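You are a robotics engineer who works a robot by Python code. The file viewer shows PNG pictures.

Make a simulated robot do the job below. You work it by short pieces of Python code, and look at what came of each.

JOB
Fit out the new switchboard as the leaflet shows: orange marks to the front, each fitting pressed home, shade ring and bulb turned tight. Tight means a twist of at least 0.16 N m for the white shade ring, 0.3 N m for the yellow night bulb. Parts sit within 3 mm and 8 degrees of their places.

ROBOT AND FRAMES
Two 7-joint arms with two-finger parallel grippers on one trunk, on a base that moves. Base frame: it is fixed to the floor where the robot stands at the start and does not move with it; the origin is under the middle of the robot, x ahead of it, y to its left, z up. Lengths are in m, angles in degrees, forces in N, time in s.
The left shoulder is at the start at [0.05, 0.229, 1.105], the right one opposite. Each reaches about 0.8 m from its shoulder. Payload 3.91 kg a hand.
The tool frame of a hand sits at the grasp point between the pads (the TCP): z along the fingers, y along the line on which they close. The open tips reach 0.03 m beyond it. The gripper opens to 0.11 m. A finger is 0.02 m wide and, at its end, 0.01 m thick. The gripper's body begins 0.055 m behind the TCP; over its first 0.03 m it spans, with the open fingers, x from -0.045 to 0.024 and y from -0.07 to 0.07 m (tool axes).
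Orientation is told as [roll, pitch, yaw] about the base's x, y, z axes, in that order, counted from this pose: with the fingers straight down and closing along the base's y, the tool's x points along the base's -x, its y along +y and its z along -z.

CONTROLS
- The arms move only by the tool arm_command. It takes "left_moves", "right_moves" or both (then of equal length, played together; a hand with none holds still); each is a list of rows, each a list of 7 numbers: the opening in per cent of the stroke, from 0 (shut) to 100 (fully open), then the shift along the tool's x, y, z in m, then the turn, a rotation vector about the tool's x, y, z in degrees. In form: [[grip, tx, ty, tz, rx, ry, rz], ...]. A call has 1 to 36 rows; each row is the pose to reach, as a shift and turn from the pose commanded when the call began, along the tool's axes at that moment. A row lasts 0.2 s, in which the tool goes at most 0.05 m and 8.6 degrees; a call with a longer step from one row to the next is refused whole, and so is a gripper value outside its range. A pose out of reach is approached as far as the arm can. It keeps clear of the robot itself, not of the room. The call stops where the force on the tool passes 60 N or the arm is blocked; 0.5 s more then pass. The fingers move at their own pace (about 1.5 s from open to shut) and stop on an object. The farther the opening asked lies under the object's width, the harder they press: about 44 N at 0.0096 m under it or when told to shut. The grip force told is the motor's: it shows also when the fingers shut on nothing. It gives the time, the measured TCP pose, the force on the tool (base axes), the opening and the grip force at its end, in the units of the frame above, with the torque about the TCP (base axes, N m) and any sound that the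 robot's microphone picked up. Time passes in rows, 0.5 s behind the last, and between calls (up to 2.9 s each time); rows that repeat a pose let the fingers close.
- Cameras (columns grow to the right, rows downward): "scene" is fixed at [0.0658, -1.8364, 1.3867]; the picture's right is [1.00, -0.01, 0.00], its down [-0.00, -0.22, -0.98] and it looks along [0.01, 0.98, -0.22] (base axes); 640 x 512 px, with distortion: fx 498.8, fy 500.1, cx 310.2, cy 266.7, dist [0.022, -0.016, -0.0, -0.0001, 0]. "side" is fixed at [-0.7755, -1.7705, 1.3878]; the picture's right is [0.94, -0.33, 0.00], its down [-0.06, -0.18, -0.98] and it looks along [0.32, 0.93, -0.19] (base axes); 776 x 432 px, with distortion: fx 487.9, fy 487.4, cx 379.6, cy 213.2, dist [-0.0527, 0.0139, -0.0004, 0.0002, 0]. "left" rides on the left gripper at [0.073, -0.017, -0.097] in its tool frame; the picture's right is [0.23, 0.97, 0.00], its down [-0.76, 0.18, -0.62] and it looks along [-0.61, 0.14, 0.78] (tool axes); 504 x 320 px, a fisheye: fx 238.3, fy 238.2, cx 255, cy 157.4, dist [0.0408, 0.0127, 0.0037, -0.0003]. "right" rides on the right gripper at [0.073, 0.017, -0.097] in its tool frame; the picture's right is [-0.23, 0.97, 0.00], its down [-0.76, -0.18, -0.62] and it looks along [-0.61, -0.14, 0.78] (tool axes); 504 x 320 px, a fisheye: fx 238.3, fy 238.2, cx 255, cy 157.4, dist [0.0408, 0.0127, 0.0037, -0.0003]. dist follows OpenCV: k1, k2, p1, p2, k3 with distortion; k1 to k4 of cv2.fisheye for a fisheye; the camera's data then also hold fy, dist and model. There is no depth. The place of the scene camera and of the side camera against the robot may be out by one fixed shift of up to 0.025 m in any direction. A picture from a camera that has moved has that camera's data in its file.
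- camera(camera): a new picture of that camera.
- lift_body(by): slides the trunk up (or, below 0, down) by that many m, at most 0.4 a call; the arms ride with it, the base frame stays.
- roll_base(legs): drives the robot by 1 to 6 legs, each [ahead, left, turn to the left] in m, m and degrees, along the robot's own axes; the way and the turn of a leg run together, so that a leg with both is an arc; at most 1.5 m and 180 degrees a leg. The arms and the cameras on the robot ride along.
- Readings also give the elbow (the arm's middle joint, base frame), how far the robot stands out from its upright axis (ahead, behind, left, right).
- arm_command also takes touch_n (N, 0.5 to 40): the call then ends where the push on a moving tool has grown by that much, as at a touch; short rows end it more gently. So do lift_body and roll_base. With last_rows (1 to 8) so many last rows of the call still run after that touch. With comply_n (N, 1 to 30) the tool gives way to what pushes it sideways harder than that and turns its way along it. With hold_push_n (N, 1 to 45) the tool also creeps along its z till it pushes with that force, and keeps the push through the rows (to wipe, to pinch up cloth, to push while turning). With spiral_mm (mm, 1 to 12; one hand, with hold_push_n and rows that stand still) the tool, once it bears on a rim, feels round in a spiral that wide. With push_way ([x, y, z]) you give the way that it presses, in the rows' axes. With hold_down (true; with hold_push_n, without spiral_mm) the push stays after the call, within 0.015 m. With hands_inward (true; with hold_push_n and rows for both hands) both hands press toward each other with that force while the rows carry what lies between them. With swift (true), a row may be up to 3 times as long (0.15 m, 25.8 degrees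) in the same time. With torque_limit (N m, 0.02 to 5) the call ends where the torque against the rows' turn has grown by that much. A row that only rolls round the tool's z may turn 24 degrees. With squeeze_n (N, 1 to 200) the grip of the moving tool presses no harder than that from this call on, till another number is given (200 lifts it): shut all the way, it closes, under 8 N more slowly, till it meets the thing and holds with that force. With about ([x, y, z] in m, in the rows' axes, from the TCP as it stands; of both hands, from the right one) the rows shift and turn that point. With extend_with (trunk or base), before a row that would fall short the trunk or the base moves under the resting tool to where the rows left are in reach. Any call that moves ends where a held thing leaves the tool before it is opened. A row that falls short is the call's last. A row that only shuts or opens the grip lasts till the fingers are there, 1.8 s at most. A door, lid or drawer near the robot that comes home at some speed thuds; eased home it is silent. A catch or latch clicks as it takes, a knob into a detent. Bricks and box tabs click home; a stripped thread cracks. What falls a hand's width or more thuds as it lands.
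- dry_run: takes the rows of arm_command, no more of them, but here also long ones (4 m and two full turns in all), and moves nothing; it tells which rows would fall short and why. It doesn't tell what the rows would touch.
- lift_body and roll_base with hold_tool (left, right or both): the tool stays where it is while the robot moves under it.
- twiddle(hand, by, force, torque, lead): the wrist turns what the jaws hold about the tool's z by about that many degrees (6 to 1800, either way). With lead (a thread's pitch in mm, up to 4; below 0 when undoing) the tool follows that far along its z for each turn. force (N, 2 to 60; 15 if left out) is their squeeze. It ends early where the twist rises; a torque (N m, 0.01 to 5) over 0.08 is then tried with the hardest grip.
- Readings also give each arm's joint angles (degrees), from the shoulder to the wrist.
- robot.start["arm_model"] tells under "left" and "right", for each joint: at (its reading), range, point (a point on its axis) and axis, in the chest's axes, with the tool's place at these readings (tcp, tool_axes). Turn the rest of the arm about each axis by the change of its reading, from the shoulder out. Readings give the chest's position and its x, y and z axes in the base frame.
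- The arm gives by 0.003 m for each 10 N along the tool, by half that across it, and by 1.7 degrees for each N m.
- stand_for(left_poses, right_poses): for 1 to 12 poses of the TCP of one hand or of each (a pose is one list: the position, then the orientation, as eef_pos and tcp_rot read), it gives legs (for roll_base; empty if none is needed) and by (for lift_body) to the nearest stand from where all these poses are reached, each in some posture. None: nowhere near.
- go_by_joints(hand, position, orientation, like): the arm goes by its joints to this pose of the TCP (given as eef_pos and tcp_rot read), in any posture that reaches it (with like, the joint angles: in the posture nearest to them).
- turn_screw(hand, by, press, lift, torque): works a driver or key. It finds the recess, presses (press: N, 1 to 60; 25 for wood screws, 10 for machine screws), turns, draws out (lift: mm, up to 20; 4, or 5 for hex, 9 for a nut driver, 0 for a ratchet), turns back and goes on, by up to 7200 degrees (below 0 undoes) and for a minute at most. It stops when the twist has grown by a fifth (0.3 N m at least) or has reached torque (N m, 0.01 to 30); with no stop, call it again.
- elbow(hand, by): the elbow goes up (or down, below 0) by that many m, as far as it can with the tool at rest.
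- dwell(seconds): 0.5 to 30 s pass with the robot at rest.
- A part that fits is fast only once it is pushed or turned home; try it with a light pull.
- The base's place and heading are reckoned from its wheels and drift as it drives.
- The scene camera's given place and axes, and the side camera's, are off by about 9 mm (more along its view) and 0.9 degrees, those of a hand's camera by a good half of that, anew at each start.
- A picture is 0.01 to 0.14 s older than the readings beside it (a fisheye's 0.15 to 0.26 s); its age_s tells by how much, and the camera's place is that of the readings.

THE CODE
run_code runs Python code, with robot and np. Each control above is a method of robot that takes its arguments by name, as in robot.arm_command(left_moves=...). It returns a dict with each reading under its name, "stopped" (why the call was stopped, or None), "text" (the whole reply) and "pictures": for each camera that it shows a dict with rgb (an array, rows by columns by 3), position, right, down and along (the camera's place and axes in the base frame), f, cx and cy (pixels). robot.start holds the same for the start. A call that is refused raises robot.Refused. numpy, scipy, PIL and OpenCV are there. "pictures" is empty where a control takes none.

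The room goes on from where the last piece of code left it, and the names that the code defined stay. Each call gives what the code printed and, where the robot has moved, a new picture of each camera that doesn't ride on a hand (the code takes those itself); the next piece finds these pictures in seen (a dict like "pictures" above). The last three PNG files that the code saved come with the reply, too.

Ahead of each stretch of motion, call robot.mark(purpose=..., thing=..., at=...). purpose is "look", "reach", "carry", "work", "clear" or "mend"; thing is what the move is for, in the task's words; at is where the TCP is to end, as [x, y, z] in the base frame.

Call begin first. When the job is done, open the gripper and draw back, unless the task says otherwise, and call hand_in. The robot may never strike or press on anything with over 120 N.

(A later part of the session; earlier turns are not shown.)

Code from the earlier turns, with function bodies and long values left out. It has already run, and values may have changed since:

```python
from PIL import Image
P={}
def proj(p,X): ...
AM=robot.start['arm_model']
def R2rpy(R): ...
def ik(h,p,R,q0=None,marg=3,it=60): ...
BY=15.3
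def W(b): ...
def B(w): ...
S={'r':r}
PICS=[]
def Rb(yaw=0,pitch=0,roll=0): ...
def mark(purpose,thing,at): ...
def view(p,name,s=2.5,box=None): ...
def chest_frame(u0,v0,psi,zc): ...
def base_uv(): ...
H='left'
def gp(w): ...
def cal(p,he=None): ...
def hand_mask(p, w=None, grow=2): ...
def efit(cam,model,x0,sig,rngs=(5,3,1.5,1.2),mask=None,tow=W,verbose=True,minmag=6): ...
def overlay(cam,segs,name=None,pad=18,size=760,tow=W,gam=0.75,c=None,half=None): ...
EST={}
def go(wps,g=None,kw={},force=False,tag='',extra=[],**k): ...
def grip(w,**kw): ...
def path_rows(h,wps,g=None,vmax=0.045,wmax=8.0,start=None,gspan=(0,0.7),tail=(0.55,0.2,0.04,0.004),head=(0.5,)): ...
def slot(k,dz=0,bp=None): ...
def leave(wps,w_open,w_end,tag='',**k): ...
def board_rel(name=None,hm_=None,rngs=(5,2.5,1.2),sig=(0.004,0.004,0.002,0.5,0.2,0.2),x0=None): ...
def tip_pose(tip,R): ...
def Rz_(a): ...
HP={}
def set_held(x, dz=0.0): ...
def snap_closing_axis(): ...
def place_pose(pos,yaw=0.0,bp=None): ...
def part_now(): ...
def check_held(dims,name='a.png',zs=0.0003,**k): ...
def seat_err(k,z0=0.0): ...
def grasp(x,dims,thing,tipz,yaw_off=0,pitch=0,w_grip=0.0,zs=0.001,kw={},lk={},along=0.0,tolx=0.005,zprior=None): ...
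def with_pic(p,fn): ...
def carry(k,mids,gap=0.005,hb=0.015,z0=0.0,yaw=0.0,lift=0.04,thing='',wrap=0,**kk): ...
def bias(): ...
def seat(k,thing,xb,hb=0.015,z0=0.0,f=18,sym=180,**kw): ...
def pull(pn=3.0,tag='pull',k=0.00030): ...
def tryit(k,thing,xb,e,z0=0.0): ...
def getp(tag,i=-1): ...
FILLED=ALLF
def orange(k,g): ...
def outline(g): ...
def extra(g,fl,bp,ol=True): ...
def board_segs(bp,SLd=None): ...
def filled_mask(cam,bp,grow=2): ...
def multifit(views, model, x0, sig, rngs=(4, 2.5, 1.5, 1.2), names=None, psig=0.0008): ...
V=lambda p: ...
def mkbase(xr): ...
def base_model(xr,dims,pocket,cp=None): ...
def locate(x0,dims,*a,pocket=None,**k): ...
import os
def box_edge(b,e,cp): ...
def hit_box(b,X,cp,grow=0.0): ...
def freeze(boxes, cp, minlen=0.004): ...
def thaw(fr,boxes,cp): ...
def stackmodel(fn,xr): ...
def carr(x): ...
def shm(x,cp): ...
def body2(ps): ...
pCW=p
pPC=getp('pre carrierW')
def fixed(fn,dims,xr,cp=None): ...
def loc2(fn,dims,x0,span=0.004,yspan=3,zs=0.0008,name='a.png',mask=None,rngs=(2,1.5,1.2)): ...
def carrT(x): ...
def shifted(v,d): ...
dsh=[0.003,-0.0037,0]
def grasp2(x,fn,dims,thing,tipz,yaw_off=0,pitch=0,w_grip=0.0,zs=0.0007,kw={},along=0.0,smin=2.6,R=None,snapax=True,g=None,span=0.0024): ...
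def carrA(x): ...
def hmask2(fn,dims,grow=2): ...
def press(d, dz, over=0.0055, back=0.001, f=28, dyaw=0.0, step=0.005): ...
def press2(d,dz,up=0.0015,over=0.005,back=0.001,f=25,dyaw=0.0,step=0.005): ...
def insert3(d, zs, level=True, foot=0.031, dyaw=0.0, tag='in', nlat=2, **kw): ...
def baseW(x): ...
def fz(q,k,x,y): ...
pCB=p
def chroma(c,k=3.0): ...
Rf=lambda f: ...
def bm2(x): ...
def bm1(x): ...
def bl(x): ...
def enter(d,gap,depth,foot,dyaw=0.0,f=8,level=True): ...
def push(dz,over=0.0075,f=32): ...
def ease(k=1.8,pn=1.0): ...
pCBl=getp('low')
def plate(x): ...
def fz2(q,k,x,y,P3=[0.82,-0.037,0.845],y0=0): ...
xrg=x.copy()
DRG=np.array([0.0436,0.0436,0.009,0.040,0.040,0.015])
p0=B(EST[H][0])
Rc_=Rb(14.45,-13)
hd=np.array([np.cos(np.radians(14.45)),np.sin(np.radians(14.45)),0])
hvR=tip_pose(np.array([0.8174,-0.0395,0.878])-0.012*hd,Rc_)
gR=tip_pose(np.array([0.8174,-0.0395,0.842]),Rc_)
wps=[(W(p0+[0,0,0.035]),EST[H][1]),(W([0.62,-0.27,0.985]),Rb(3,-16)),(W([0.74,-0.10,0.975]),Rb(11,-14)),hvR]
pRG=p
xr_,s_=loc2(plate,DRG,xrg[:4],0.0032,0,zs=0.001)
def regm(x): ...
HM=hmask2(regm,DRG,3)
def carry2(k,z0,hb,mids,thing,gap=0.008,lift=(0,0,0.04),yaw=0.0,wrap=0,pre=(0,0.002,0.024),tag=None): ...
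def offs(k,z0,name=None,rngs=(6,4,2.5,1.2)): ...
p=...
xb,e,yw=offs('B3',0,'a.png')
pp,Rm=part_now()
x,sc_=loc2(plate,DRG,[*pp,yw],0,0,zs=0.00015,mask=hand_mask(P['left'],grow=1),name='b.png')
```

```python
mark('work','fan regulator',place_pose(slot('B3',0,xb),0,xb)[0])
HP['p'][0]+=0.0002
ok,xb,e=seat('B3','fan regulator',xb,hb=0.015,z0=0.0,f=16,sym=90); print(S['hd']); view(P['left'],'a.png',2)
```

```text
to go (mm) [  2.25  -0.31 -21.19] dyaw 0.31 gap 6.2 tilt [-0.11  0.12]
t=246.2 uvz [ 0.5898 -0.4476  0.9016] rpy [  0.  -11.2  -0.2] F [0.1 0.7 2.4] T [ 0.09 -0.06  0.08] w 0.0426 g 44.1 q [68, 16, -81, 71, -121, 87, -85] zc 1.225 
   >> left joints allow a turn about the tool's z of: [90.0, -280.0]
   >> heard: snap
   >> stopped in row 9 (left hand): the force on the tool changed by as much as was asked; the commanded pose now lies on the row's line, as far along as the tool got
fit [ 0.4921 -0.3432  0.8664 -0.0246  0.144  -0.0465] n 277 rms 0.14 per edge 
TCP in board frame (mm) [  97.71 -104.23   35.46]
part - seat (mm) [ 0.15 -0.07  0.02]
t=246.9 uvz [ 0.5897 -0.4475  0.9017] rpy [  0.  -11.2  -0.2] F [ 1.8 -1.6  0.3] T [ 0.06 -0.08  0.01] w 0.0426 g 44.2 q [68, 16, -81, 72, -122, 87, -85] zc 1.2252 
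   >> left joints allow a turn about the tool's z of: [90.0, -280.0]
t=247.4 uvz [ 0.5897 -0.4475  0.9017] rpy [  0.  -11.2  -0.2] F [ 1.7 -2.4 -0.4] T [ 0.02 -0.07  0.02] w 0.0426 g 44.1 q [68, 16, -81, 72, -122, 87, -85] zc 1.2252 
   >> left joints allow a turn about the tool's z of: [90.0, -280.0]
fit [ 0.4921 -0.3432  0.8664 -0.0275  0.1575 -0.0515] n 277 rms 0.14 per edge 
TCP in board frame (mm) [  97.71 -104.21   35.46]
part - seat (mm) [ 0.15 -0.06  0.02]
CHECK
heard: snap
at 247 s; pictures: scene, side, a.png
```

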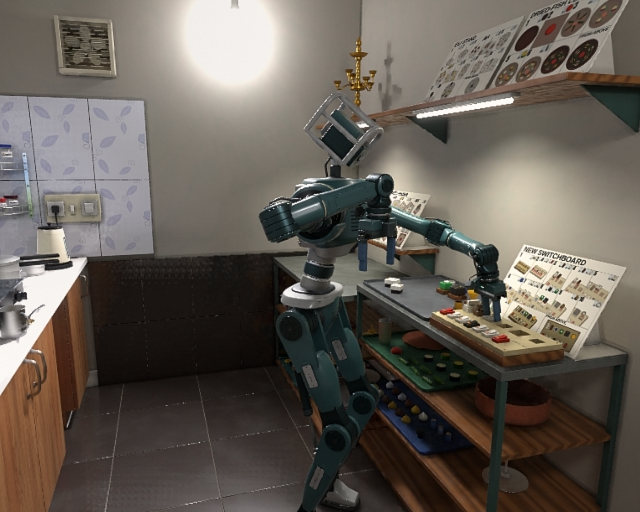

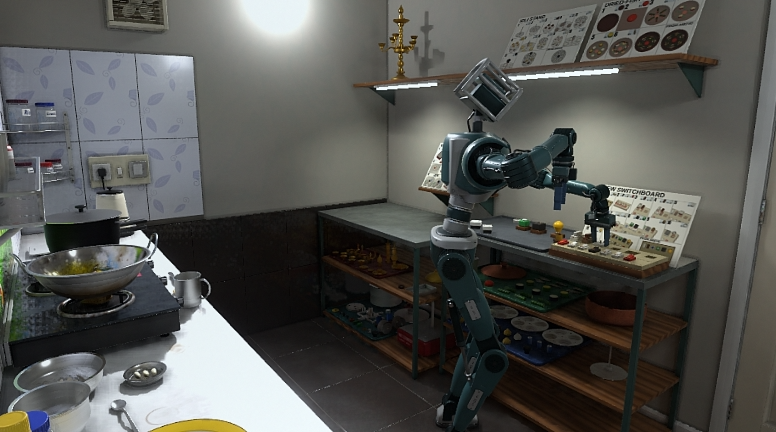

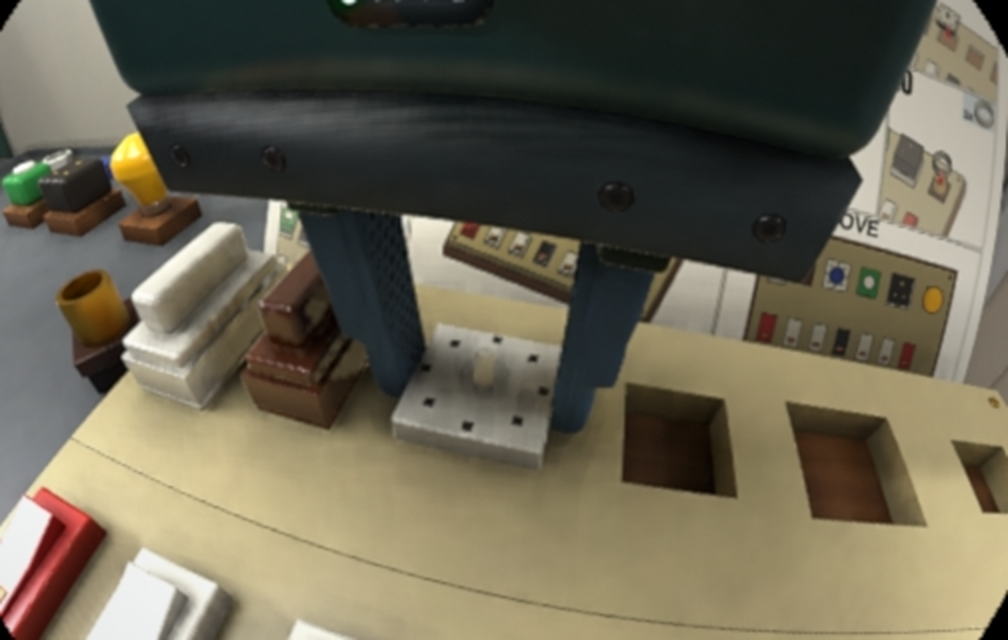

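```python
FILLED['B3']=(0.044,0.044,0.012); pRs=P['left']; BRD=np.r_[0.4919,-0.3430,0.8662,-0.1,0,0]
def rim_seg(cx,cy,z,r,rr,th,up,cp,hl=0.0022):
    # silhouette point of a rounded circular edge; up=+1: upper edge, -1: lower edge
    e=np.array([np.cos(th),np.sin(th),0]); t=np.array([-e[1],e[0],0]); m=np.array([cx,cy,z-up*rr])+(r-rr)*e
    n=np.cross(t,cp-m); n/=np.linalg.norm(n); n*=np.sign(n@e+up*n[2]); X=m+rr*n
    ray=(cp-X)/np.linalg.norm(cp-X); h=hl*np.linalg.norm(cp-X)/0.15/max(0.3,np.linalg.norm(np.cross(t,ray)))
    return (X-h*t,X+h*t),(n@e>=0 and up*n[2]>=0)
def cyl_sides(cx,cy,z0,z1,r,cp):
    d=cp[:2]-[cx,cy]; a=np.arctan2(d[1],d[0]); b=np.arccos(min(r/np.linalg.norm(d),0.999))
    return [(np.array([cx+r*np.cos(a+s*b),cy+r*np.sin(a+s*b),z0]),np.array([cx+r*np.cos(a+s*b),cy+r*np.sin(a+s*b),z1])) for s in(-1,1)]
THS=np.radians(np.arange(0,360,10))
def roundmodel(fn,xr):
    # fn(x) -> list of ('rim',cx,cy,z,r,rr,up,mode) / ('side',cx,cy,z0,z1,r); mode 's' silhouette part, 'a' whole circle, 'n' near half, 'f' far half
    cache={}
    def m(x,cp):
        k=tuple(np.round(cp,5))
        if k not in cache:
            L=[]
            for i,b in enumerate(fn(xr)):
                if b[0]=='rim':
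                    a=np.arctan2(cp[1]-b[2],cp[0]-b[1])
                    for th in THS:
                        if (b[7]=='s' and rim_seg(*b[1:6],th,b[6],cp)[1]) or b[7]=='a' or (b[7]=='n' and np.cos(th-a)>0.35) or (b[7]=='f' and np.cos(th-a)<-0.2): L.append((i,th))
                elif b[0]=='side': L+=[(i,0),(i,1)]
                else: L.append((i,0))
            cache[k]=L
        bs=fn(x); out=[]
        for i,th in cache[k]:
            b=bs[i]
            out.append(rim_seg(*b[1:6],th,b[6],cp)[0] if b[0]=='rim' else cyl_sides(*b[1:6],cp)[th] if b[0]=='side' else b[1])
        return out
    return m
def knob(x):
    cx,cy,z,r,h=x[:5]
    return [('rim',cx,cy,z+h,r,0.0015,1,'s'),('rim',cx,cy,z,r,0.001,-1,'s'),('side',cx,cy,z+0.001,z+h-0.001,r)]
vsK=[shifted(V(pPC),dsh),V(pCW),V(pCB),V(pCBl),V(pRG)]
x0=np.array([0.805,0.022,0.8228,0.013,0.018])
x=multifit(vsK,roundmodel(knob,x0),x0,[.003,.003,.0005,.002,.003],rngs=(5,3,2,1.5,1.2),names='a.png',psig=0.001); xk=x.copy()
def spin(x):
    cx,cy,z,r,h=x[:5]
    return [('rim',cx,cy,z+h,r,0.001,1,'s'),('rim',cx,cy,z,r,0.0,-1,'s'),('side',cx,cy,z+0.001,z+h-0.001,r)]
x0=np.array([0.8174,-0.0395,0.847,0.003,0.011])
xs_=multifit([shifted(V(pPC),np.array(dsh)-[0.0018,-0.0007,-0.001]),V(pCB),V(pCBl)],roundmodel(spin,x0),x0,[.001,.001,.0005,.001,.003],rngs=(2,1.5,1.2),names='b.png',psig=0.0007)
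```

```text
fit [0.8076 0.0233 0.823  0.0125 0.0204] [(37, 0.71), (25, 0.62), (19, 0.5), (31, 0.44), (25, 0.53)] [ 0.5  2.8  1.6  0.1  0.4 -0.1 -1.7 -1.1 -1.9 -0.4 -1.   1.7  2.1  0.3  0.1]
fit [ 0.8176 -0.0396  0.8472  0.0026  0.0113] [(82, 0.5), (78, 0.38), (78, 0.48)] [ 0.4 -0.1 -0.3 -0.3 -0.2  0.9 -0.   0.2  0.1]
at 247 s; pictures: b.png
```

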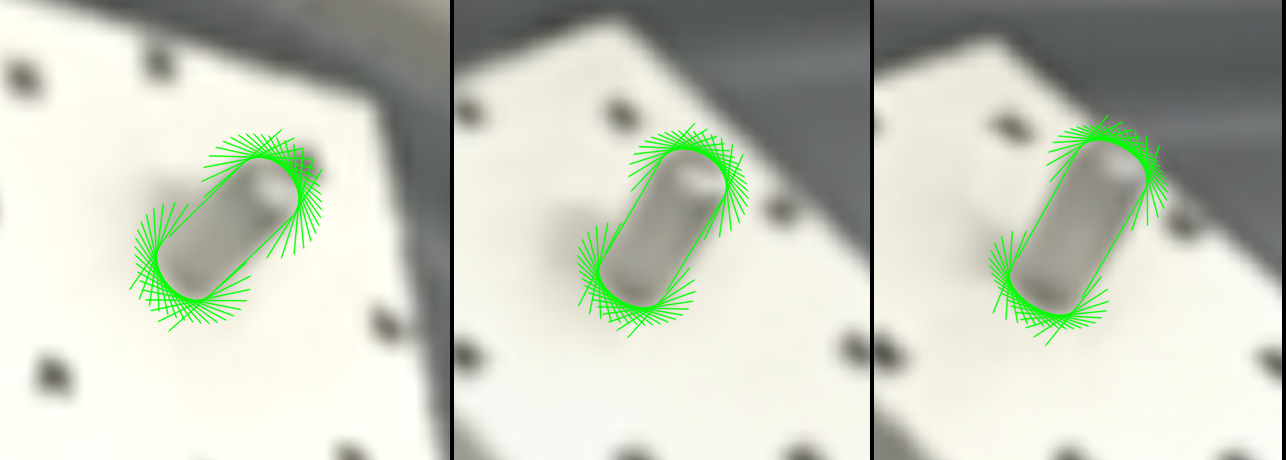

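```python
def blueness(c):
    c={kk:v for kk,v in c.items() if kk!='sp'}; a=c['rgb'].astype(float); lin=(a/255)**2.1
    b=np.clip((lin[...,2]-0.5*(lin[...,0]+lin[...,1]))*3.0,0,1); g=(255*b**(1/2.1))
    c['rgb']=np.stack([g,g,g],-1).astype(np.uint8); return c
def mfit(views,model,x0,sig,name='a.png',**k):
    x=multifit(views,model,x0,sig,names='_t.png',**k); im=Image.open('_t.png'); 
    if im.width>1700: im=im.resize((1700,int(im.height*1700/im.width)))
    im.save(name); os.remove('_t.png'); return x
rim_seg.__defaults__=(0.0026,)
x0=np.array([0.8076,0.0233,0.8228,0.0128,0.0195])
x=mfit([(chroma(c,1.6),m) for c,m in vsK],roundmodel(knob,x0),x0,[.003,.003,.0005,.002,.003],rngs=(4,3,2,1.5,1.2),psig=0.001); xk=x.copy()
```

```text
fit [0.8111 0.0278 0.8227 0.0127 0.0196] [(116, 0.34), (104, 0.38), (35, 0.65), (39, 0.6), (83, 0.4)] [  1.4   1.1  -0.4  -0.3   1.1  -1.1  -0.2  -5.1  -3.8 -10.3   0.6   9.7   1.7  -1.2   1.5]
at 247 s; pictures: a.png
```

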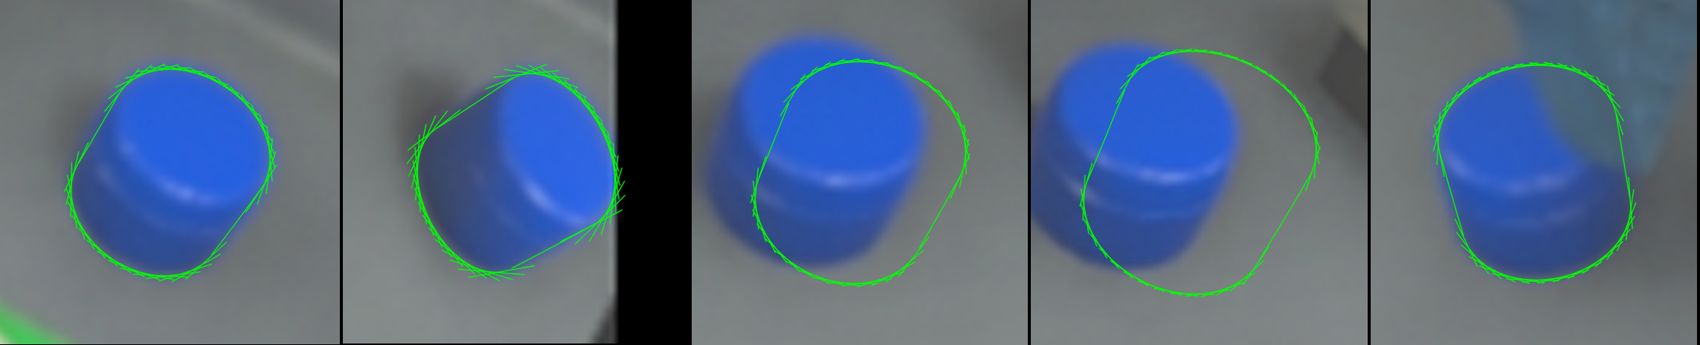

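```python
x0=np.array([0.8115,0.0282,0.8228,0.0127,0.0196])
x=mfit([(chroma(c,1.6),m) for c,m in vsK],roundmodel(knob,x0),x0,[.003,.003,.0005,.002,.003],rngs=(3,2,1.5,1.2),psig=0.001); xk=x.copy()
for yw_ in (0,10,20):
  for pit in (0,-5,-8):
    print(yw_,pit,body2(tip_pose(np.array([x[0],x[1],0.829]),Rb(yw_,pit))))
```

```text
fit [0.8124 0.0291 0.8227 0.0131 0.0189] [(117, 0.37), (112, 0.4), (116, 0.41), (111, 0.45), (82, 0.37)] [ 1.4 -0.2 -1.5 -1.2 -0.5 -1.1 -0.2  1.   0.4 -0.5  1.9  0.3  1.1 -1.7  0.8]
0 0 (array([ 0.711, -0.025,  0.916]), array([0.857, 0.083, 0.988]))
0 -5 (array([ 0.698, -0.025,  0.914]), array([0.85 , 0.083, 0.985]))
0 -8 (array([ 0.69 , -0.025,  0.912]), array([0.845, 0.083, 0.986]))
10 0 (array([ 0.713, -0.031,  0.916]), array([0.866, 0.09 , 0.988]))
10 -5 (array([ 0.7  , -0.033,  0.914]), array([0.858, 0.089, 0.985]))
10 -8 (array([ 0.692, -0.034,  0.912]), array([0.854, 0.088, 0.986]))
20 0 (array([ 0.717, -0.046,  0.916]), array([0.873, 0.095, 0.988]))
20 -5 (array([ 0.704, -0.05 ,  0.914]), array([0.866, 0.093, 0.985]))
20 -8 (array([ 0.697, -0.053,  0.912]), array([0.861, 0.091, 0.986]))
at 247 s; pictures: a.png
```

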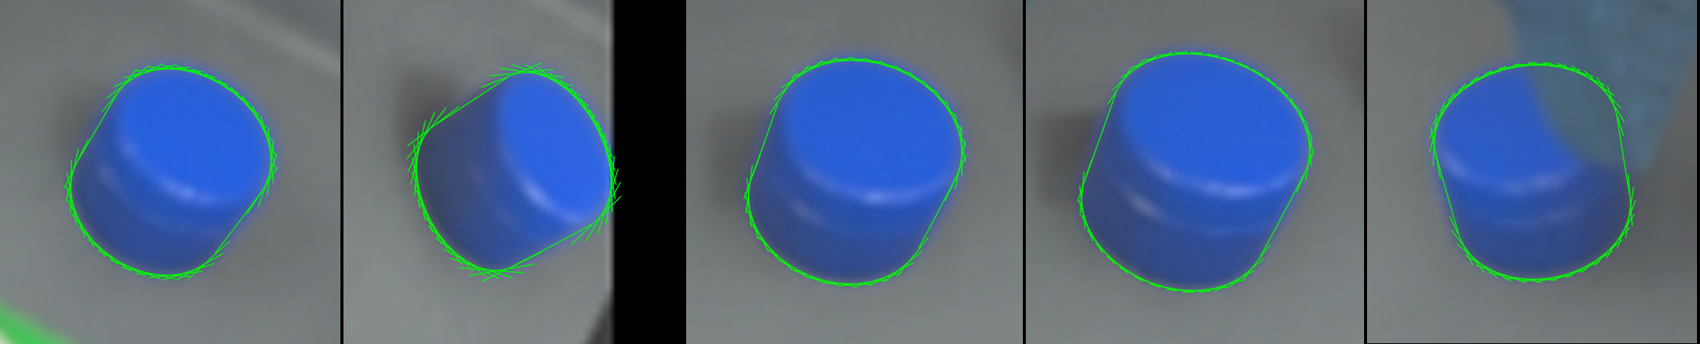

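```python
p0=B(EST[H][0]); Rc_=Rb(0,-4)
hvK=tip_pose(np.array([0.8124-0.008,0.0291,0.866]),Rc_)
wps=[(W(p0+[0,0,0.05]),EST[H][1]),(W([0.615,-0.33,0.985]),Rb(0,-10)),(W([0.74,-0.06,0.975]),Rb(0,-6)),hvK]
mark('reach','blue knob',hvK[0])
p=leave(wps,0.049,0.040,tag='knob hover'); pK=p; view(p,'b.png',2.5)
def locr(fn,x0,sig,name='a.png',k=1.6,mask=None,rngs=(4,2.5,1.5,1.2),cam=None):
    cam=S['cam'] if cam is None else cam; cam=chroma(cam,k) if k else cam; mk=S['mask'] if mask is None else mask; cp=B(cam['position']); x0=np.array(x0,float)
    mm=roundmodel(fn,x0); x=efit(cam,lambda x:mm(x,cp),x0,sig,mask=mk,rngs=rngs)
    if name: overlay(cam,mm(x,cp),name,pad=14,size=600)
    return x
xk2=locr(knob,xk,[.003,.003,.0003,.0002,.0003])
```

```text
t=251.8 uvz [0.7999 0.0292 0.898 ] rpy [-0.2 -3.9 -0.1] F [-0.6 -0.3  0.2] T [-0.01  0.01  0.  ] w 0.0401 g 0.1 q [55, 80, -74, 74, -93, 67, -145] zc 1.2252 ('err', [-2.3, 0.1, -0.2])
   >> left joints allow a turn about the tool's z of: [20.0, -310.0]
fit [0.8124 0.0282 0.8227 0.0131 0.0191] n 75 rms 0.36 per edge
at 252 s; pictures: scene, side, b.png, a.png
```

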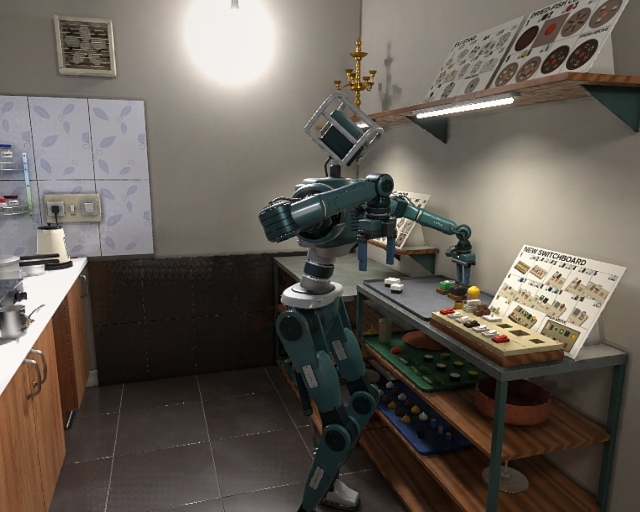

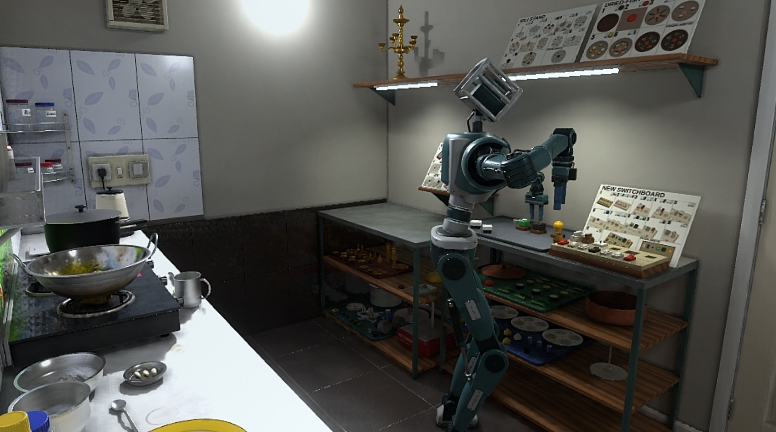

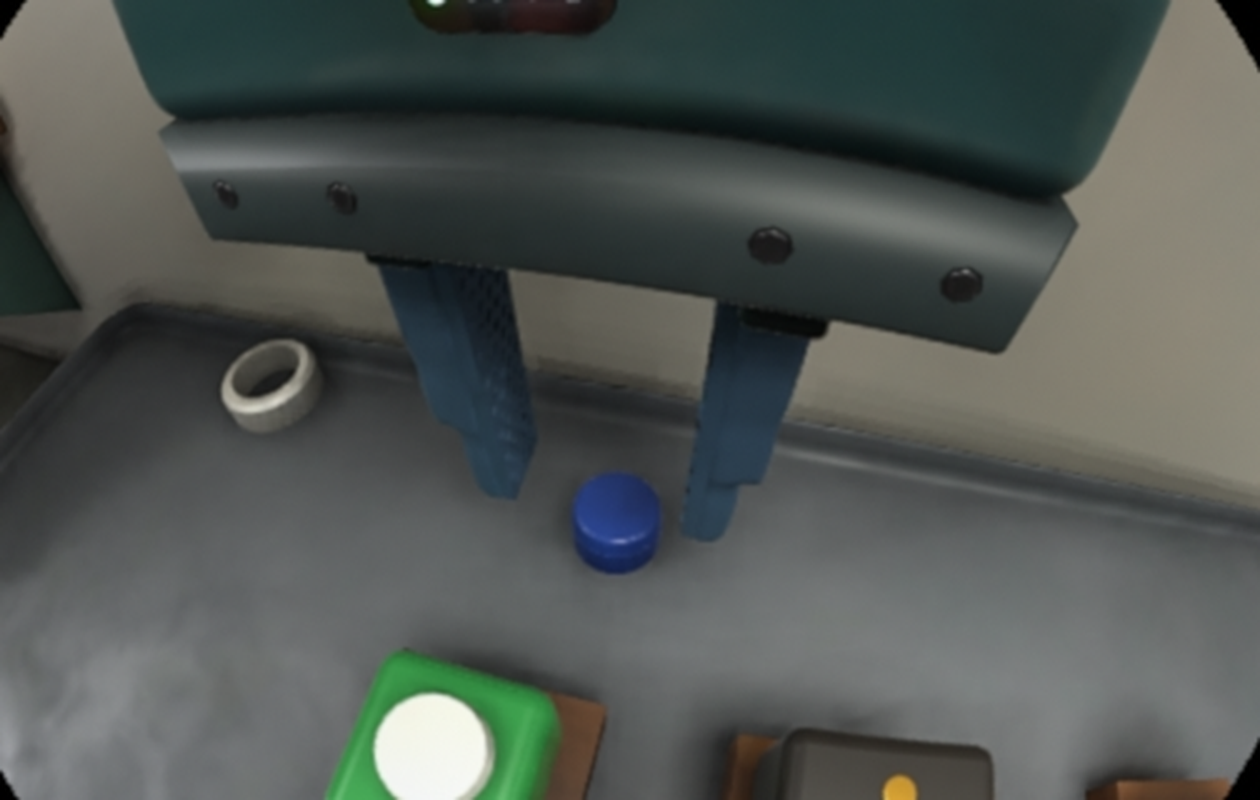

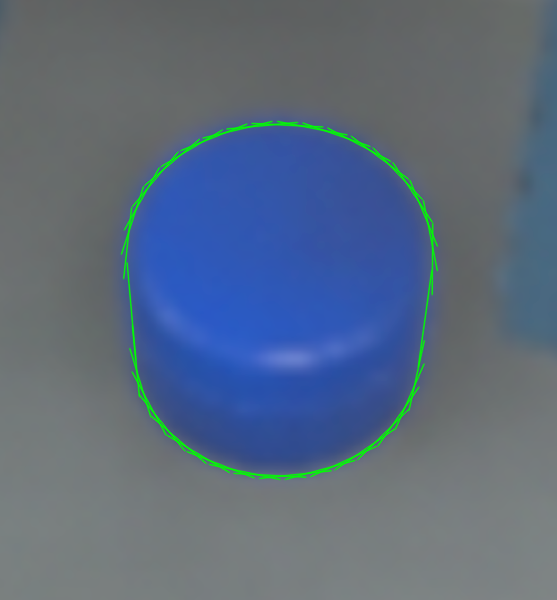

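```python
def down_to(tip,R,thing,g=None):
    ps=tip_pose(np.array(tip,float),R); mark('reach',thing,ps[0]); c0=B(EST[H][0]); c1=B(ps[0]); wps=[ps]
    if np.linalg.norm((c1-c0)[:2])>0.006: wps=[(W(np.r_[c1[:2]+0.1*(c0-c1)[:2],c1[2]+0.55*(c0[2]-c1[2])]),R),ps]
    return go(wps,g=g,vmax=0.02,tag='low',tail=(0.5,0.12,0.02))
p=down_to([xk2[0],xk2[1],0.8277],Rb(0,-4),'blue knob')
x=locr(knob,xk2,[.003,.003,.0003,.0002,.0003]); set_held([*x[:3],0])
if abs(HP['p'][1])<0.004:
    p=grip(0.0); x=locr(knob,x,[.003,.003,.0003,.0002,.0003],name='b.png',mask=hand_mask(p,grow=1)); set_held([*x[:3],R2rpy(EST[H][1])[2]-BY]); xkg=x
```

```text
t=253.0 uvz [0.809  0.0286 0.8613] rpy [-0.  -3.8  0.2] F [-0.2 -0.   0.2] T [-0.04  0.    0.  ] w 0.0401 g 0.0 q [52, 75, -75, 67, -93, 64, -148] zc 1.2252 ('err', [-1.2, 0.4, 1.4])
   >> left joints allow a turn about the tool's z of: [20.0, -320.0]
fit [0.8113 0.0283 0.8227 0.0133 0.019 ] n 77 rms 0.49 per edge 
in tool (mm) [ 0.3  -0.28 38.65] axes [[-0.998, -0.003, -0.067], [-0.003, 1.0, -0.001], [0.067, -0.0, -0.998]]
t=253.7 uvz [0.809  0.0288 0.8614] rpy [-0.  -3.8  0.2] F [-0.2 -0.   0. ] T [-0.03  0.02 -0.02] w 0.0264 g 43.5 q [52, 75, -75, 67, -93, 64, -148] zc 1.2252 
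   >> left joints allow a turn about the tool's z of: [20.0, -320.0]
fit [0.8119 0.0292 0.8228 0.0133 0.0192] n 49 rms 0.28 per edge 
in tool (mm) [-0.32  0.44 38.72] axes [[-0.998, 0.0, -0.067], [0.0, 1.0, -0.001], [0.067, -0.001, -0.998]]
at 254 s; pictures: scene, side, a.png, b.png
```

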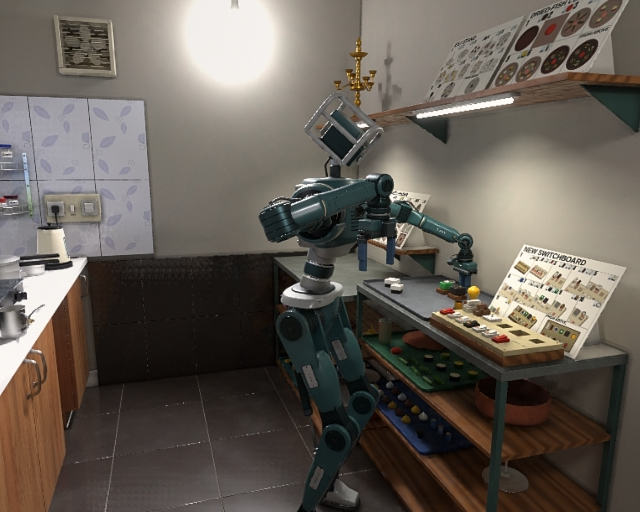

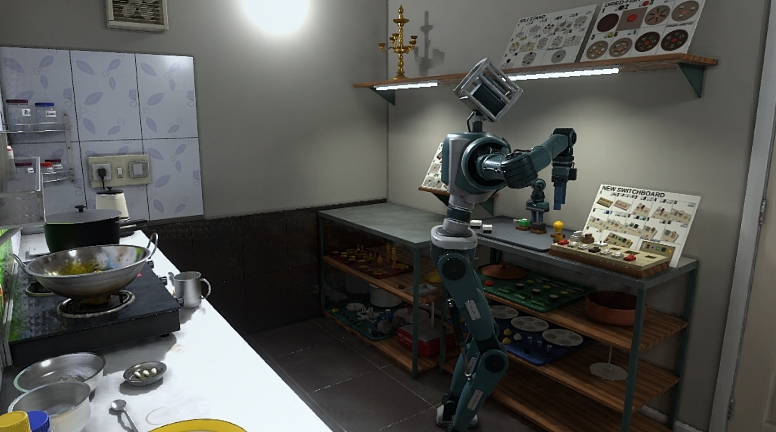

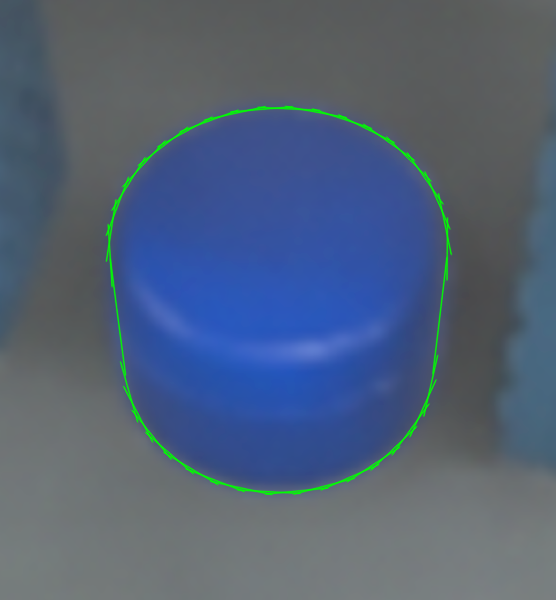

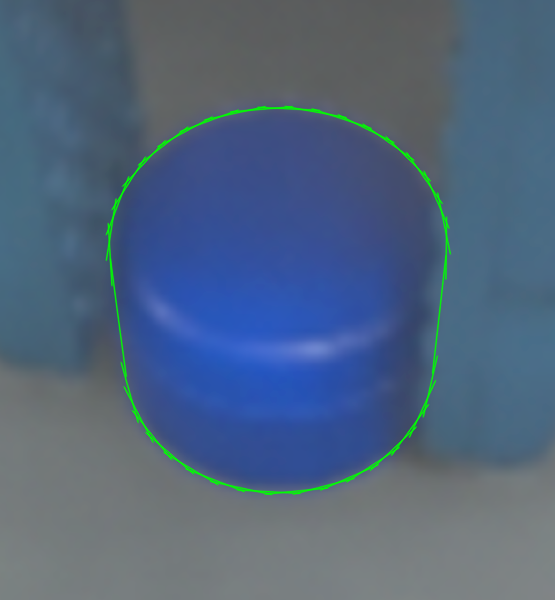

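```python
snap_closing_axis(); HP['p'][0]+=0.0003; HP['p'][1]=0.00025
def knobbox(x): return [(0,0,0,0.0195,0.027,0.027,0,0)]
HM=hmask2(knobbox,[],2)
p=carry2('B3',0.009,0.0115,[(0.76,-0.05,0.955,0.3),(0.665,-0.22,0.975,0.7),(0.597,-0.40,0.975,1.0)],'blue knob',lift=(-0.004,0,0.05),pre=(0,0.002,0.02),gap=0.007,tag='knob on hover')
pKh=p; xb,e,yw=offs('B3',0.009,None)
pp,Rm=part_now(); mk=hand_mask(p,grow=1)
xk3=locr(knob,[*pp,0.0133,0.0191],[.003,.003,.0001,.0001,.0002],name='b.png',mask=mk,rngs=(2,1.5,1.2)); print('held shift',((xk3[:3]-pp)*1000).round(2))
s3=slot('B3',0,xb)
def platetop(x):
    b=plate(x); return b[:1]
xr2,sc_=loc2(platetop,DRG,[*s3,xb[3]],0,0,zs=0.0002,mask=mk|HM,name='a.png'); print('reg - slot',((xr2[:3]-s3)*1000).round(2))
```

```text
t=257.4 uvz [ 0.5939 -0.4488  0.929 ] rpy [ 0.1 -3.8 -0.3] F [ 0.  -0.3 -0.6] T [-0.03 -0.    0.02] w 0.0264 g 43.9 q [72, 17, -79, 68, -112, 89, -90] zc 1.2229 ('err', [1.9, -1.4, -3.4])
   >> left joints allow a turn about the tool's z of: [80.0, -280.0]
fit [ 0.4909 -0.3435  0.8655 -0.0996  0.0713 -0.0419] n 293 rms 0.17 per edge 
TCP in board frame (mm) [ 103.25 -105.02   63.52]
part - seat [ 2.86 -0.74 15.89] yaw -0.25 tilt [ 0.07 -0.14]
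fit [ 0.597  -0.4484  0.8903  0.0135  0.0192] n 49 rms 0.14 per edge 
held shift [0.45 0.08 0.01]
fit [ 0.594  -0.4477  0.8657 -0.7946] n 72 rms 0.2 per edge [13, 11, 23, 25]
score 3.56
reg - slot [0.3  0.05 0.21]
at 257 s; pictures: scene, side, b.png, a.png
```

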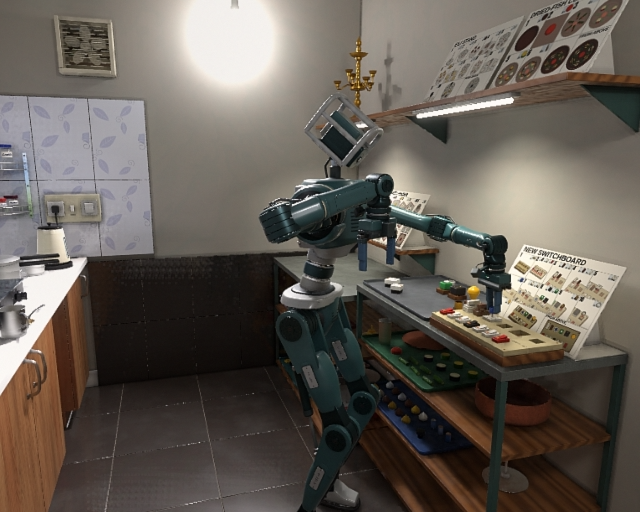

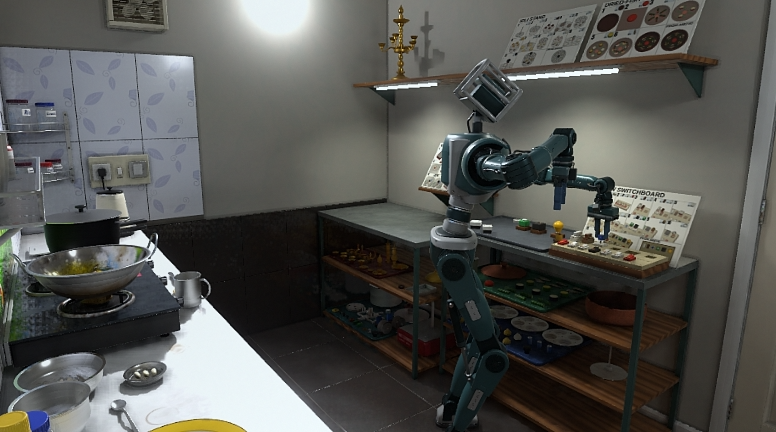

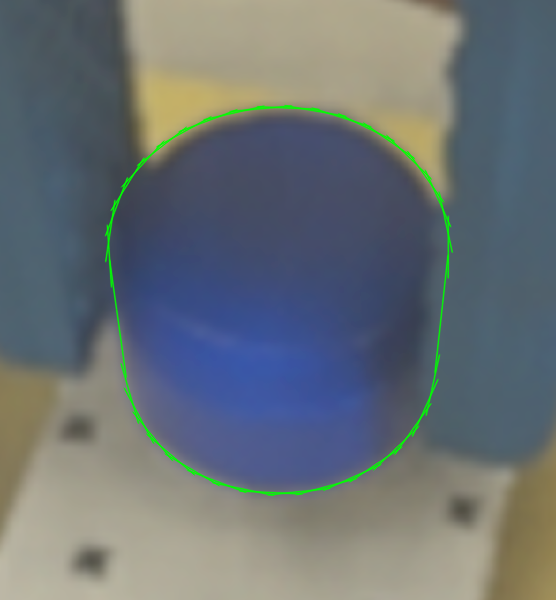

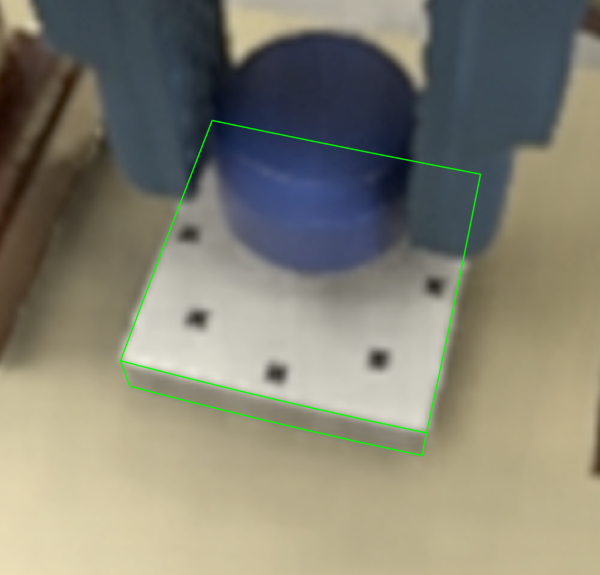

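```python
mark('work','blue knob',place_pose(slot('B3',0.009,xb),0,xb)[0])
def enter(d,gap,depth,foot,dyaw=0.0,f=8,level=True):
    zs=[-gap*0.2,-gap*0.45,-gap*0.75]+list(np.linspace(-gap-0.001,-depth,max(2,int(np.ceil((depth-gap)/0.0045))+1)))
    p=insert3(d,zs,foot=foot,dyaw=dyaw,touch_n=f,level=level); return not S['r']['stopped']
if enter([-0.003,0.0007],0.0044,0.013,0.0):
    pp,_=part_now(); left_=pp[2]-slot('B3',0.009,xb)[2]; print('left',left_)
    push(left_,over=0.008)
xb,e=seat_err('B3',0.009); view(P['left'],'a.png',2.5)
```

```text
t=259.0 uvz [ 0.5906 -0.4468  0.9167] rpy [ 0.  -3.8 -0.3] F [-0.7 -2.8  0.9] T [-0.08  0.02  0.  ] w 0.0264 g 44.4 q [71, 17, -80, 69, -112, 87, -90] zc 1.2229 
   >> left joints allow a turn about the tool's z of: [80.0, -280.0]
left 0.003608988685470549
t=260.4 uvz [ 0.5909 -0.4467  0.9151] rpy [-0.2 -3.9 -0.3] F [-1.6  2.5 18.1] T [ 0.06  0.09 -0.02] w 0.0264 g 44.0 q [71, 17, -80, 68, -113, 87, -90] zc 1.2225 
   >> left joints allow a turn about the tool's z of: [80.0, -280.0]
   >> heard: snap
mean F [-0.9  1.7 18.4]
fit [ 0.4913 -0.3423  0.8668 -0.0524  0.0742  0.0535] n 302 rms 0.22 per edge 
TCP in board frame (mm) [  99.71 -104.23   48.56]
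part - seat (mm) [-0.5  -0.14  0.94]
at 260 s; pictures: scene, side, a.png
```

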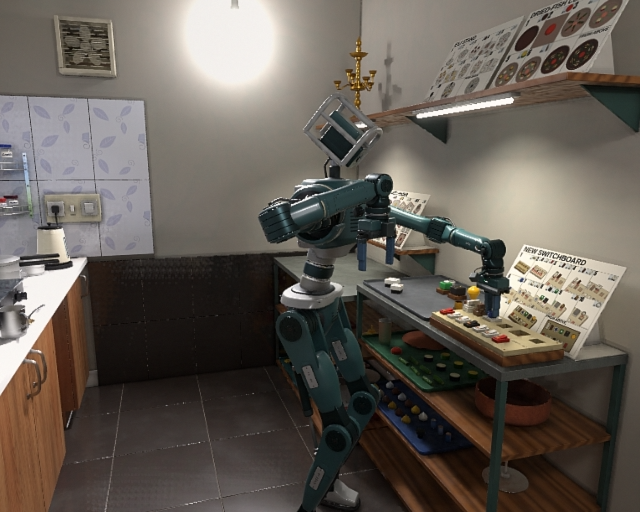

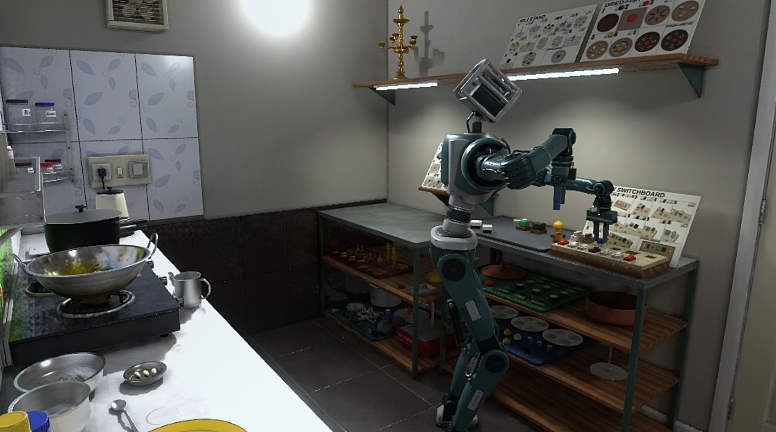

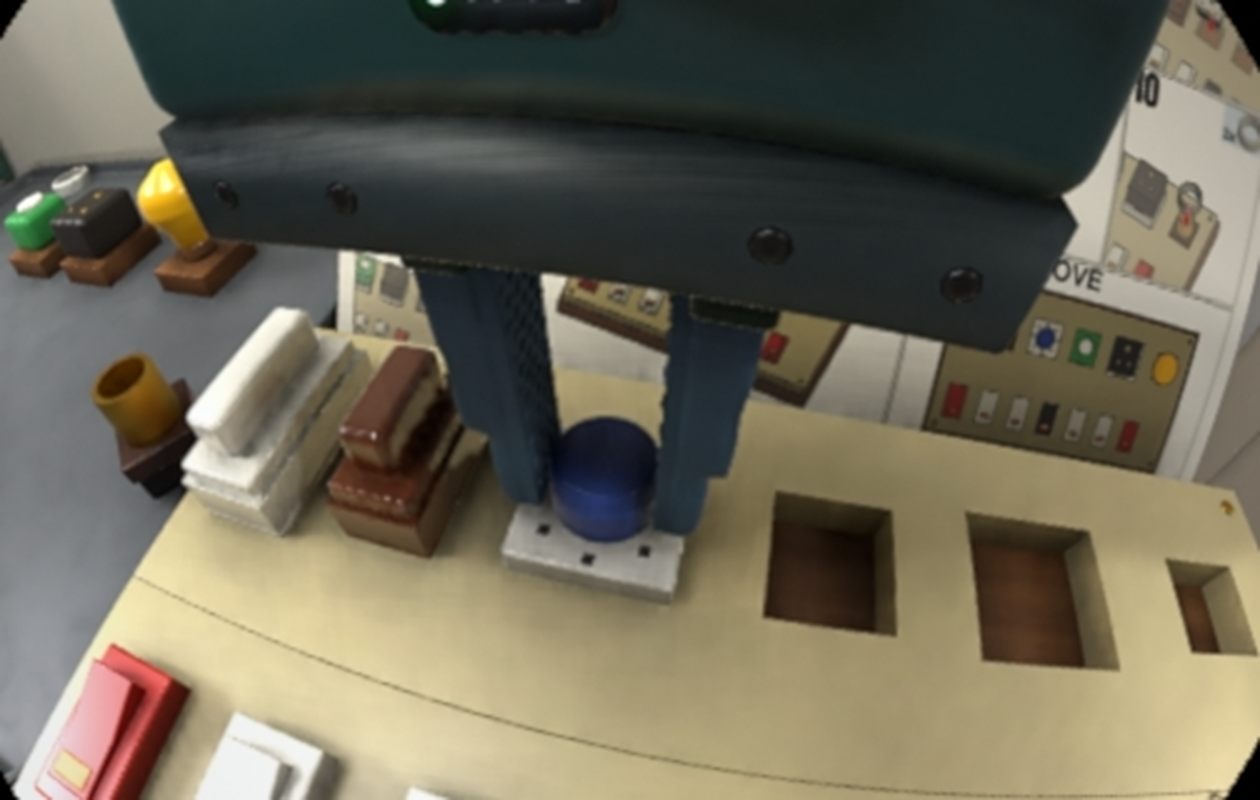

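```python
mark('work','blue knob',EST[H][0])
F,hd=ease(1.9); xb,e=seat_err('B3',0.009); print(hd)
FILLED['B3']=(0.044,0.044,0.02)
print(base_uv(), S['r']['chest position'], S['r']['chest axes'])
```

```text
t=261.7 uvz [ 0.5913 -0.4467  0.9149] rpy [-0.  -3.9 -0.3] F [-0.4  0.   0.3] T [-0.15 -0.08  0.05] w 0.0264 g 44.1 q [71, 17, -80, 68, -112, 87, -90] zc 1.2237 
   >> left joints allow a turn about the tool's z of: [80.0, -280.0]
mean F [-0.2  0.4  1.1]
t=262.4 uvz [ 0.5914 -0.4468  0.9149] rpy [ 0.  -3.8 -0.3] F [-0.6  0.3 -1.8] T [-0.2  -0.03  0.02] w 0.0264 g 43.7 q [71, 17, -80, 68, -112, 87, -89] zc 1.2237 
   >> left joints allow a turn about the tool's z of: [80.0, -280.0]
mean F [ 0.1  0.2 -2. ]
fit [ 0.4916 -0.3423  0.8664 -0.05    0.1476 -0.0603] n 303 rms 0.2 per edge 
TCP in board frame (mm) [  99.86 -104.28   48.7 ]
part - seat (mm) [-0.5  -0.13  1.07]

(np.float64(0.11414456959343035), np.float64(-0.16258200156330507), -40.400000000000006) [0.1495, -0.1252, 1.2237] [[0.9072, -0.4207, -0.0002], [0.4207, 0.9072, 0.0], [0.0002, 0.0, 1.0]]
at 262 s; pictures: scene, side
```

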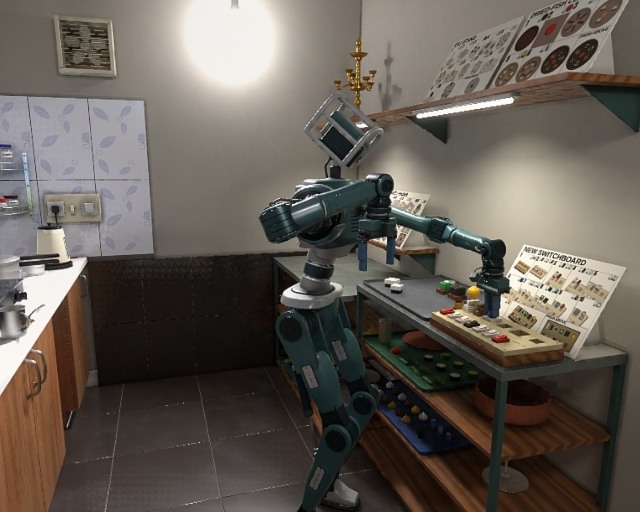

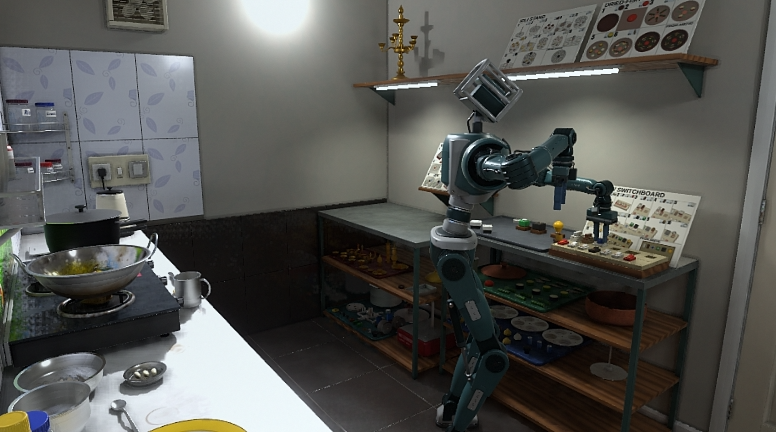

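```python
print(AM['left']['range'])
qB3=np.array(S['r']['left_joint angles']); qTray=np.array([64,104,-107,74,-73,45,-151.])
def ikb(tip,R,v0,q0,u0=0.11,psi=-40,zc=1.224):
    c,Rz=chest_frame(u0,v0,psi,zc); p,R=tip_pose(np.array(tip,float),R); q,e=ik('left',Rz.T@(p-c),Rz.T@R,q0); return np.round(q).astype(int).tolist(),round(e*1000,1)
for v0 in (-0.31,-0.34,-0.37):
    print('v0',v0)
    for nm,tip,R,q0 in [('B6 low',[0.594,-0.653,0.87],Rb(0,0),qB3),('B6 high',[0.594,-0.653,0.97],Rb(0,0),qB3),('B5 90',[0.594,-0.579,0.87],Rb(90,0),qB3),
        ('ring -20',[0.834,0.184,0.828],Rb(25,-20),qTray),('ring -28',[0.834,0.184,0.828],Rb(30,-28),qTray),('ring hover',[0.82,0.18,0.87],Rb(25,-20),qTray),('lsock',[0.553,0.217,0.845],Rb(37,0),qTray),('ssock',[0.526,0.109,0.845],Rb(134,0),qTray+[0,0,0,0,0,0,100]),('gplug',[0.724,0.045,0.85],Rb(0,0),qTray)]:
        print('  ',nm,ikb(tip,R,v0,q0))
for yw_,pit in [(20,-18),(25,-20),(30,-24),(30,-28)]: print(yw_,pit,body2(tip_pose(np.array([0.834,0.184,0.828]),Rb(yw_,pit))))
```

```text
[[-66.0, 170.0], [-23.0, 147.0], [-147.0, 147.0], [2.0, 144.0], [-164.0, 164.0], [-115.0, 115.0], [-172.0, 172.0]]
v0 -0.31
   B6 low ([72, 2, -79, 41, -110, 83, -101], np.float64(0.1))
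   B6 high ([81, 5, -76, 49, -106, 94, -98], np.float64(0.0))
   B5 90 ([64, 18, -70, 69, -117, 91, -4], np.float64(0.0))
   ring -20 ([-3, 75, -12, 33, -90, 50, -169], np.float64(1.7))
   ring -28 ([61, 87, -117, 48, -63, 25, -152], np.float64(0.0))
   ring hover ([67, 93, -109, 49, -64, 41, -164], np.float64(0.0))
   lsock ([66, 123, -121, 82, -61, 44, -161], np.float64(0.1))
   ssock ([56, 127, -115, 108, -82, 35, -34], np.float64(0.0))
   gplug ([65, 99, -101, 77, -77, 57, -166], np.float64(0.0))
v0 -0.34
   B6 low ([71, 10, -79, 54, -110, 85, -96], np.float64(0.1))
   B6 high ([79, 12, -75, 61, -105, 95, -93], np.float64(0.0))
   B5 90 ([62, 24, -69, 77, -117, 92, -2], np.float64(0.0))
   ring -20 ([-11, 78, -12, 33, -82, 46, -169], np.float64(22.1))
   ring -28 ([47, 84, -107, 38, -44, 27, -169], np.float64(0.2))
   ring hover ([105, 94, -144, 43, -65, 43, -169], np.float64(7.5))
   lsock ([69, 122, -124, 74, -56, 46, -169], np.float64(0.2))
   ssock ([59, 127, -117, 102, -76, 36, -43], np.float64(0.0))
   gplug ([112, 105, -133, 74, -90, 68, -169], np.float64(3.6))
v0 -0.37
   B6 low ([69, 17, -79, 65, -110, 86, -93], np.float64(0.0))
   B6 high ([78, 19, -75, 71, -105, 96, -90], np.float64(0.2))
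   B5 90 ([60, 30, -69, 84, -116, 92, -1], np.float64(0.0))
   ring -20 ([-17, 73, 10, 32, -100, 50, -169], np.float64(41.0))
   ring -28 ([-10, 74, -5, 29, -90, 40, -169], np.float64(6.9))
   ring hover ([112, 98, -144, 43, -73, 45, -169], np.float64(23.4))
   lsock ([93, 128, -123, 65, -78, 62, -169], np.float64(0.2))
   ssock ([61, 128, -119, 96, -71, 38, -52], np.float64(0.0))
   gplug ([118, 108, -136, 73, -94, 69, -169], np.float64(25.4))
20 -18 (array([0.697, 0.094, 0.904]), array([0.867, 0.24 , 0.987]))
25 -20 (array([0.698, 0.082, 0.902]), array([0.868, 0.238, 0.987]))
30 -24 (array([0.697, 0.068, 0.892]), array([0.866, 0.234, 0.985]))
30 -28 (array([0.692, 0.065, 0.882]), array([0.86 , 0.23 , 0.984]))
at 262 s; pictures: none, as the robot has not moved
```

```python
def seenin(X,dmax=0.3):
    out=[]
    for i,q in enumerate(PICS):
        try:
            if q.get('cam')!='left': continue
            cm=cal(q); c=proj(cm,W([X]))[0]; d=np.linalg.norm(B(cm['position'])-X)
            if (W(X)-cm['position'])@cm['along']>0 and 15<c[0]<490 and 15<c[1]<305 and d<dmax and not hand_mask(q)[int(c[1]),int(c[0])]: out.append((i,q['tag'],c.round().tolist(),round(float(d),3),B(cm['position']).round(2).tolist()))
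        except Exception as e: pass
    return out
for X in ([0.526,0.109,0.85],[0.553,0.217,0.85]):
    print(X); [print('  ',o) for o in seenin(np.array(X),0.33)]
print(ikb([0.526,0.109,0.845],Rb(134,0),-0.163,qTray+[0,0,0,0,0,0,100]),ikb([0.526,0.109,0.89],Rb(134,0),-0.163,qTray+[0,0,0,0,0,0,100]))
p0=B(EST[H][0]); hvS=tip_pose(np.array([0.526,0.107,0.888]),Rb(134,0))
wps=[(W(p0+[0,0,0.045]),EST[H][1]),(W([0.62,-0.33,0.985]),Rb(20,-3)),(W([0.62,-0.10,0.98]),Rb(75,0)),(W([0.55,0.08,0.95]),Rb(125,0)),hvS]
rows=path_rows(H,wps,gp(0.056),start=EST[H]); print(len(rows),robot.dry_run(left_moves=rows)['text'])
```

```text
[0.526, 0.109, 0.85]
   (8, 'red1 hover', [418.0, 112.0], 0.266, [0.58, -0.07, 1.04])
   (9, 'red1 low', [455.0, 166.0], 0.23, [0.58, -0.08, 0.97])
   (10, 'red1 low2', [455.0, 166.0], 0.23, [0.58, -0.08, 0.97])
   (13, 'red1 hover2', [445.0, 70.0], 0.211, [0.61, -0.01, 1.0])
   (14, 'red1 low3', [475.0, 92.0], 0.192, [0.62, -0.01, 0.97])
   (15, 'grip', [475.0, 92.0], 0.192, [0.62, -0.01, 0.97])
   (16, 'grip2', [475.0, 92.0], 0.192, [0.62, -0.01, 0.97])
   (46, 'swd hover', [379.0, 213.0], 0.297, [0.78, 0.1, 1.01])
   (81, 'swb hover', [333.0, 15.0], 0.163, [0.48, 0.12, 1.01])
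   (82, 'low', [358.0, 19.0], 0.13, [0.48, 0.12, 0.97])
   (83, 'grip', [358.0, 19.0], 0.131, [0.47, 0.11, 0.97])
[0.553, 0.217, 0.85]
   (9, 'red1 low', [442.0, 230.0], 0.322, [0.58, -0.08, 0.97])
   (10, 'red1 low2', [442.0, 230.0], 0.322, [0.58, -0.08, 0.97])
   (13, 'red1 hover2', [444.0, 169.0], 0.28, [0.61, -0.01, 1.0])
   (14, 'red1 low3', [457.0, 194.0], 0.266, [0.62, -0.01, 0.97])
   (15, 'grip', [457.0, 194.0], 0.266, [0.62, -0.01, 0.97])
   (16, 'grip2', [457.0, 194.0], 0.266, [0.62, -0.01, 0.97])
([53, 117, -105, 127, -109, 42, 11], np.float64(0.0)) ([54, 124, -98, 132, -101, 49, 5], np.float64(0.0))
22 every row is in reach
at 262 s; pictures: scene, side
```

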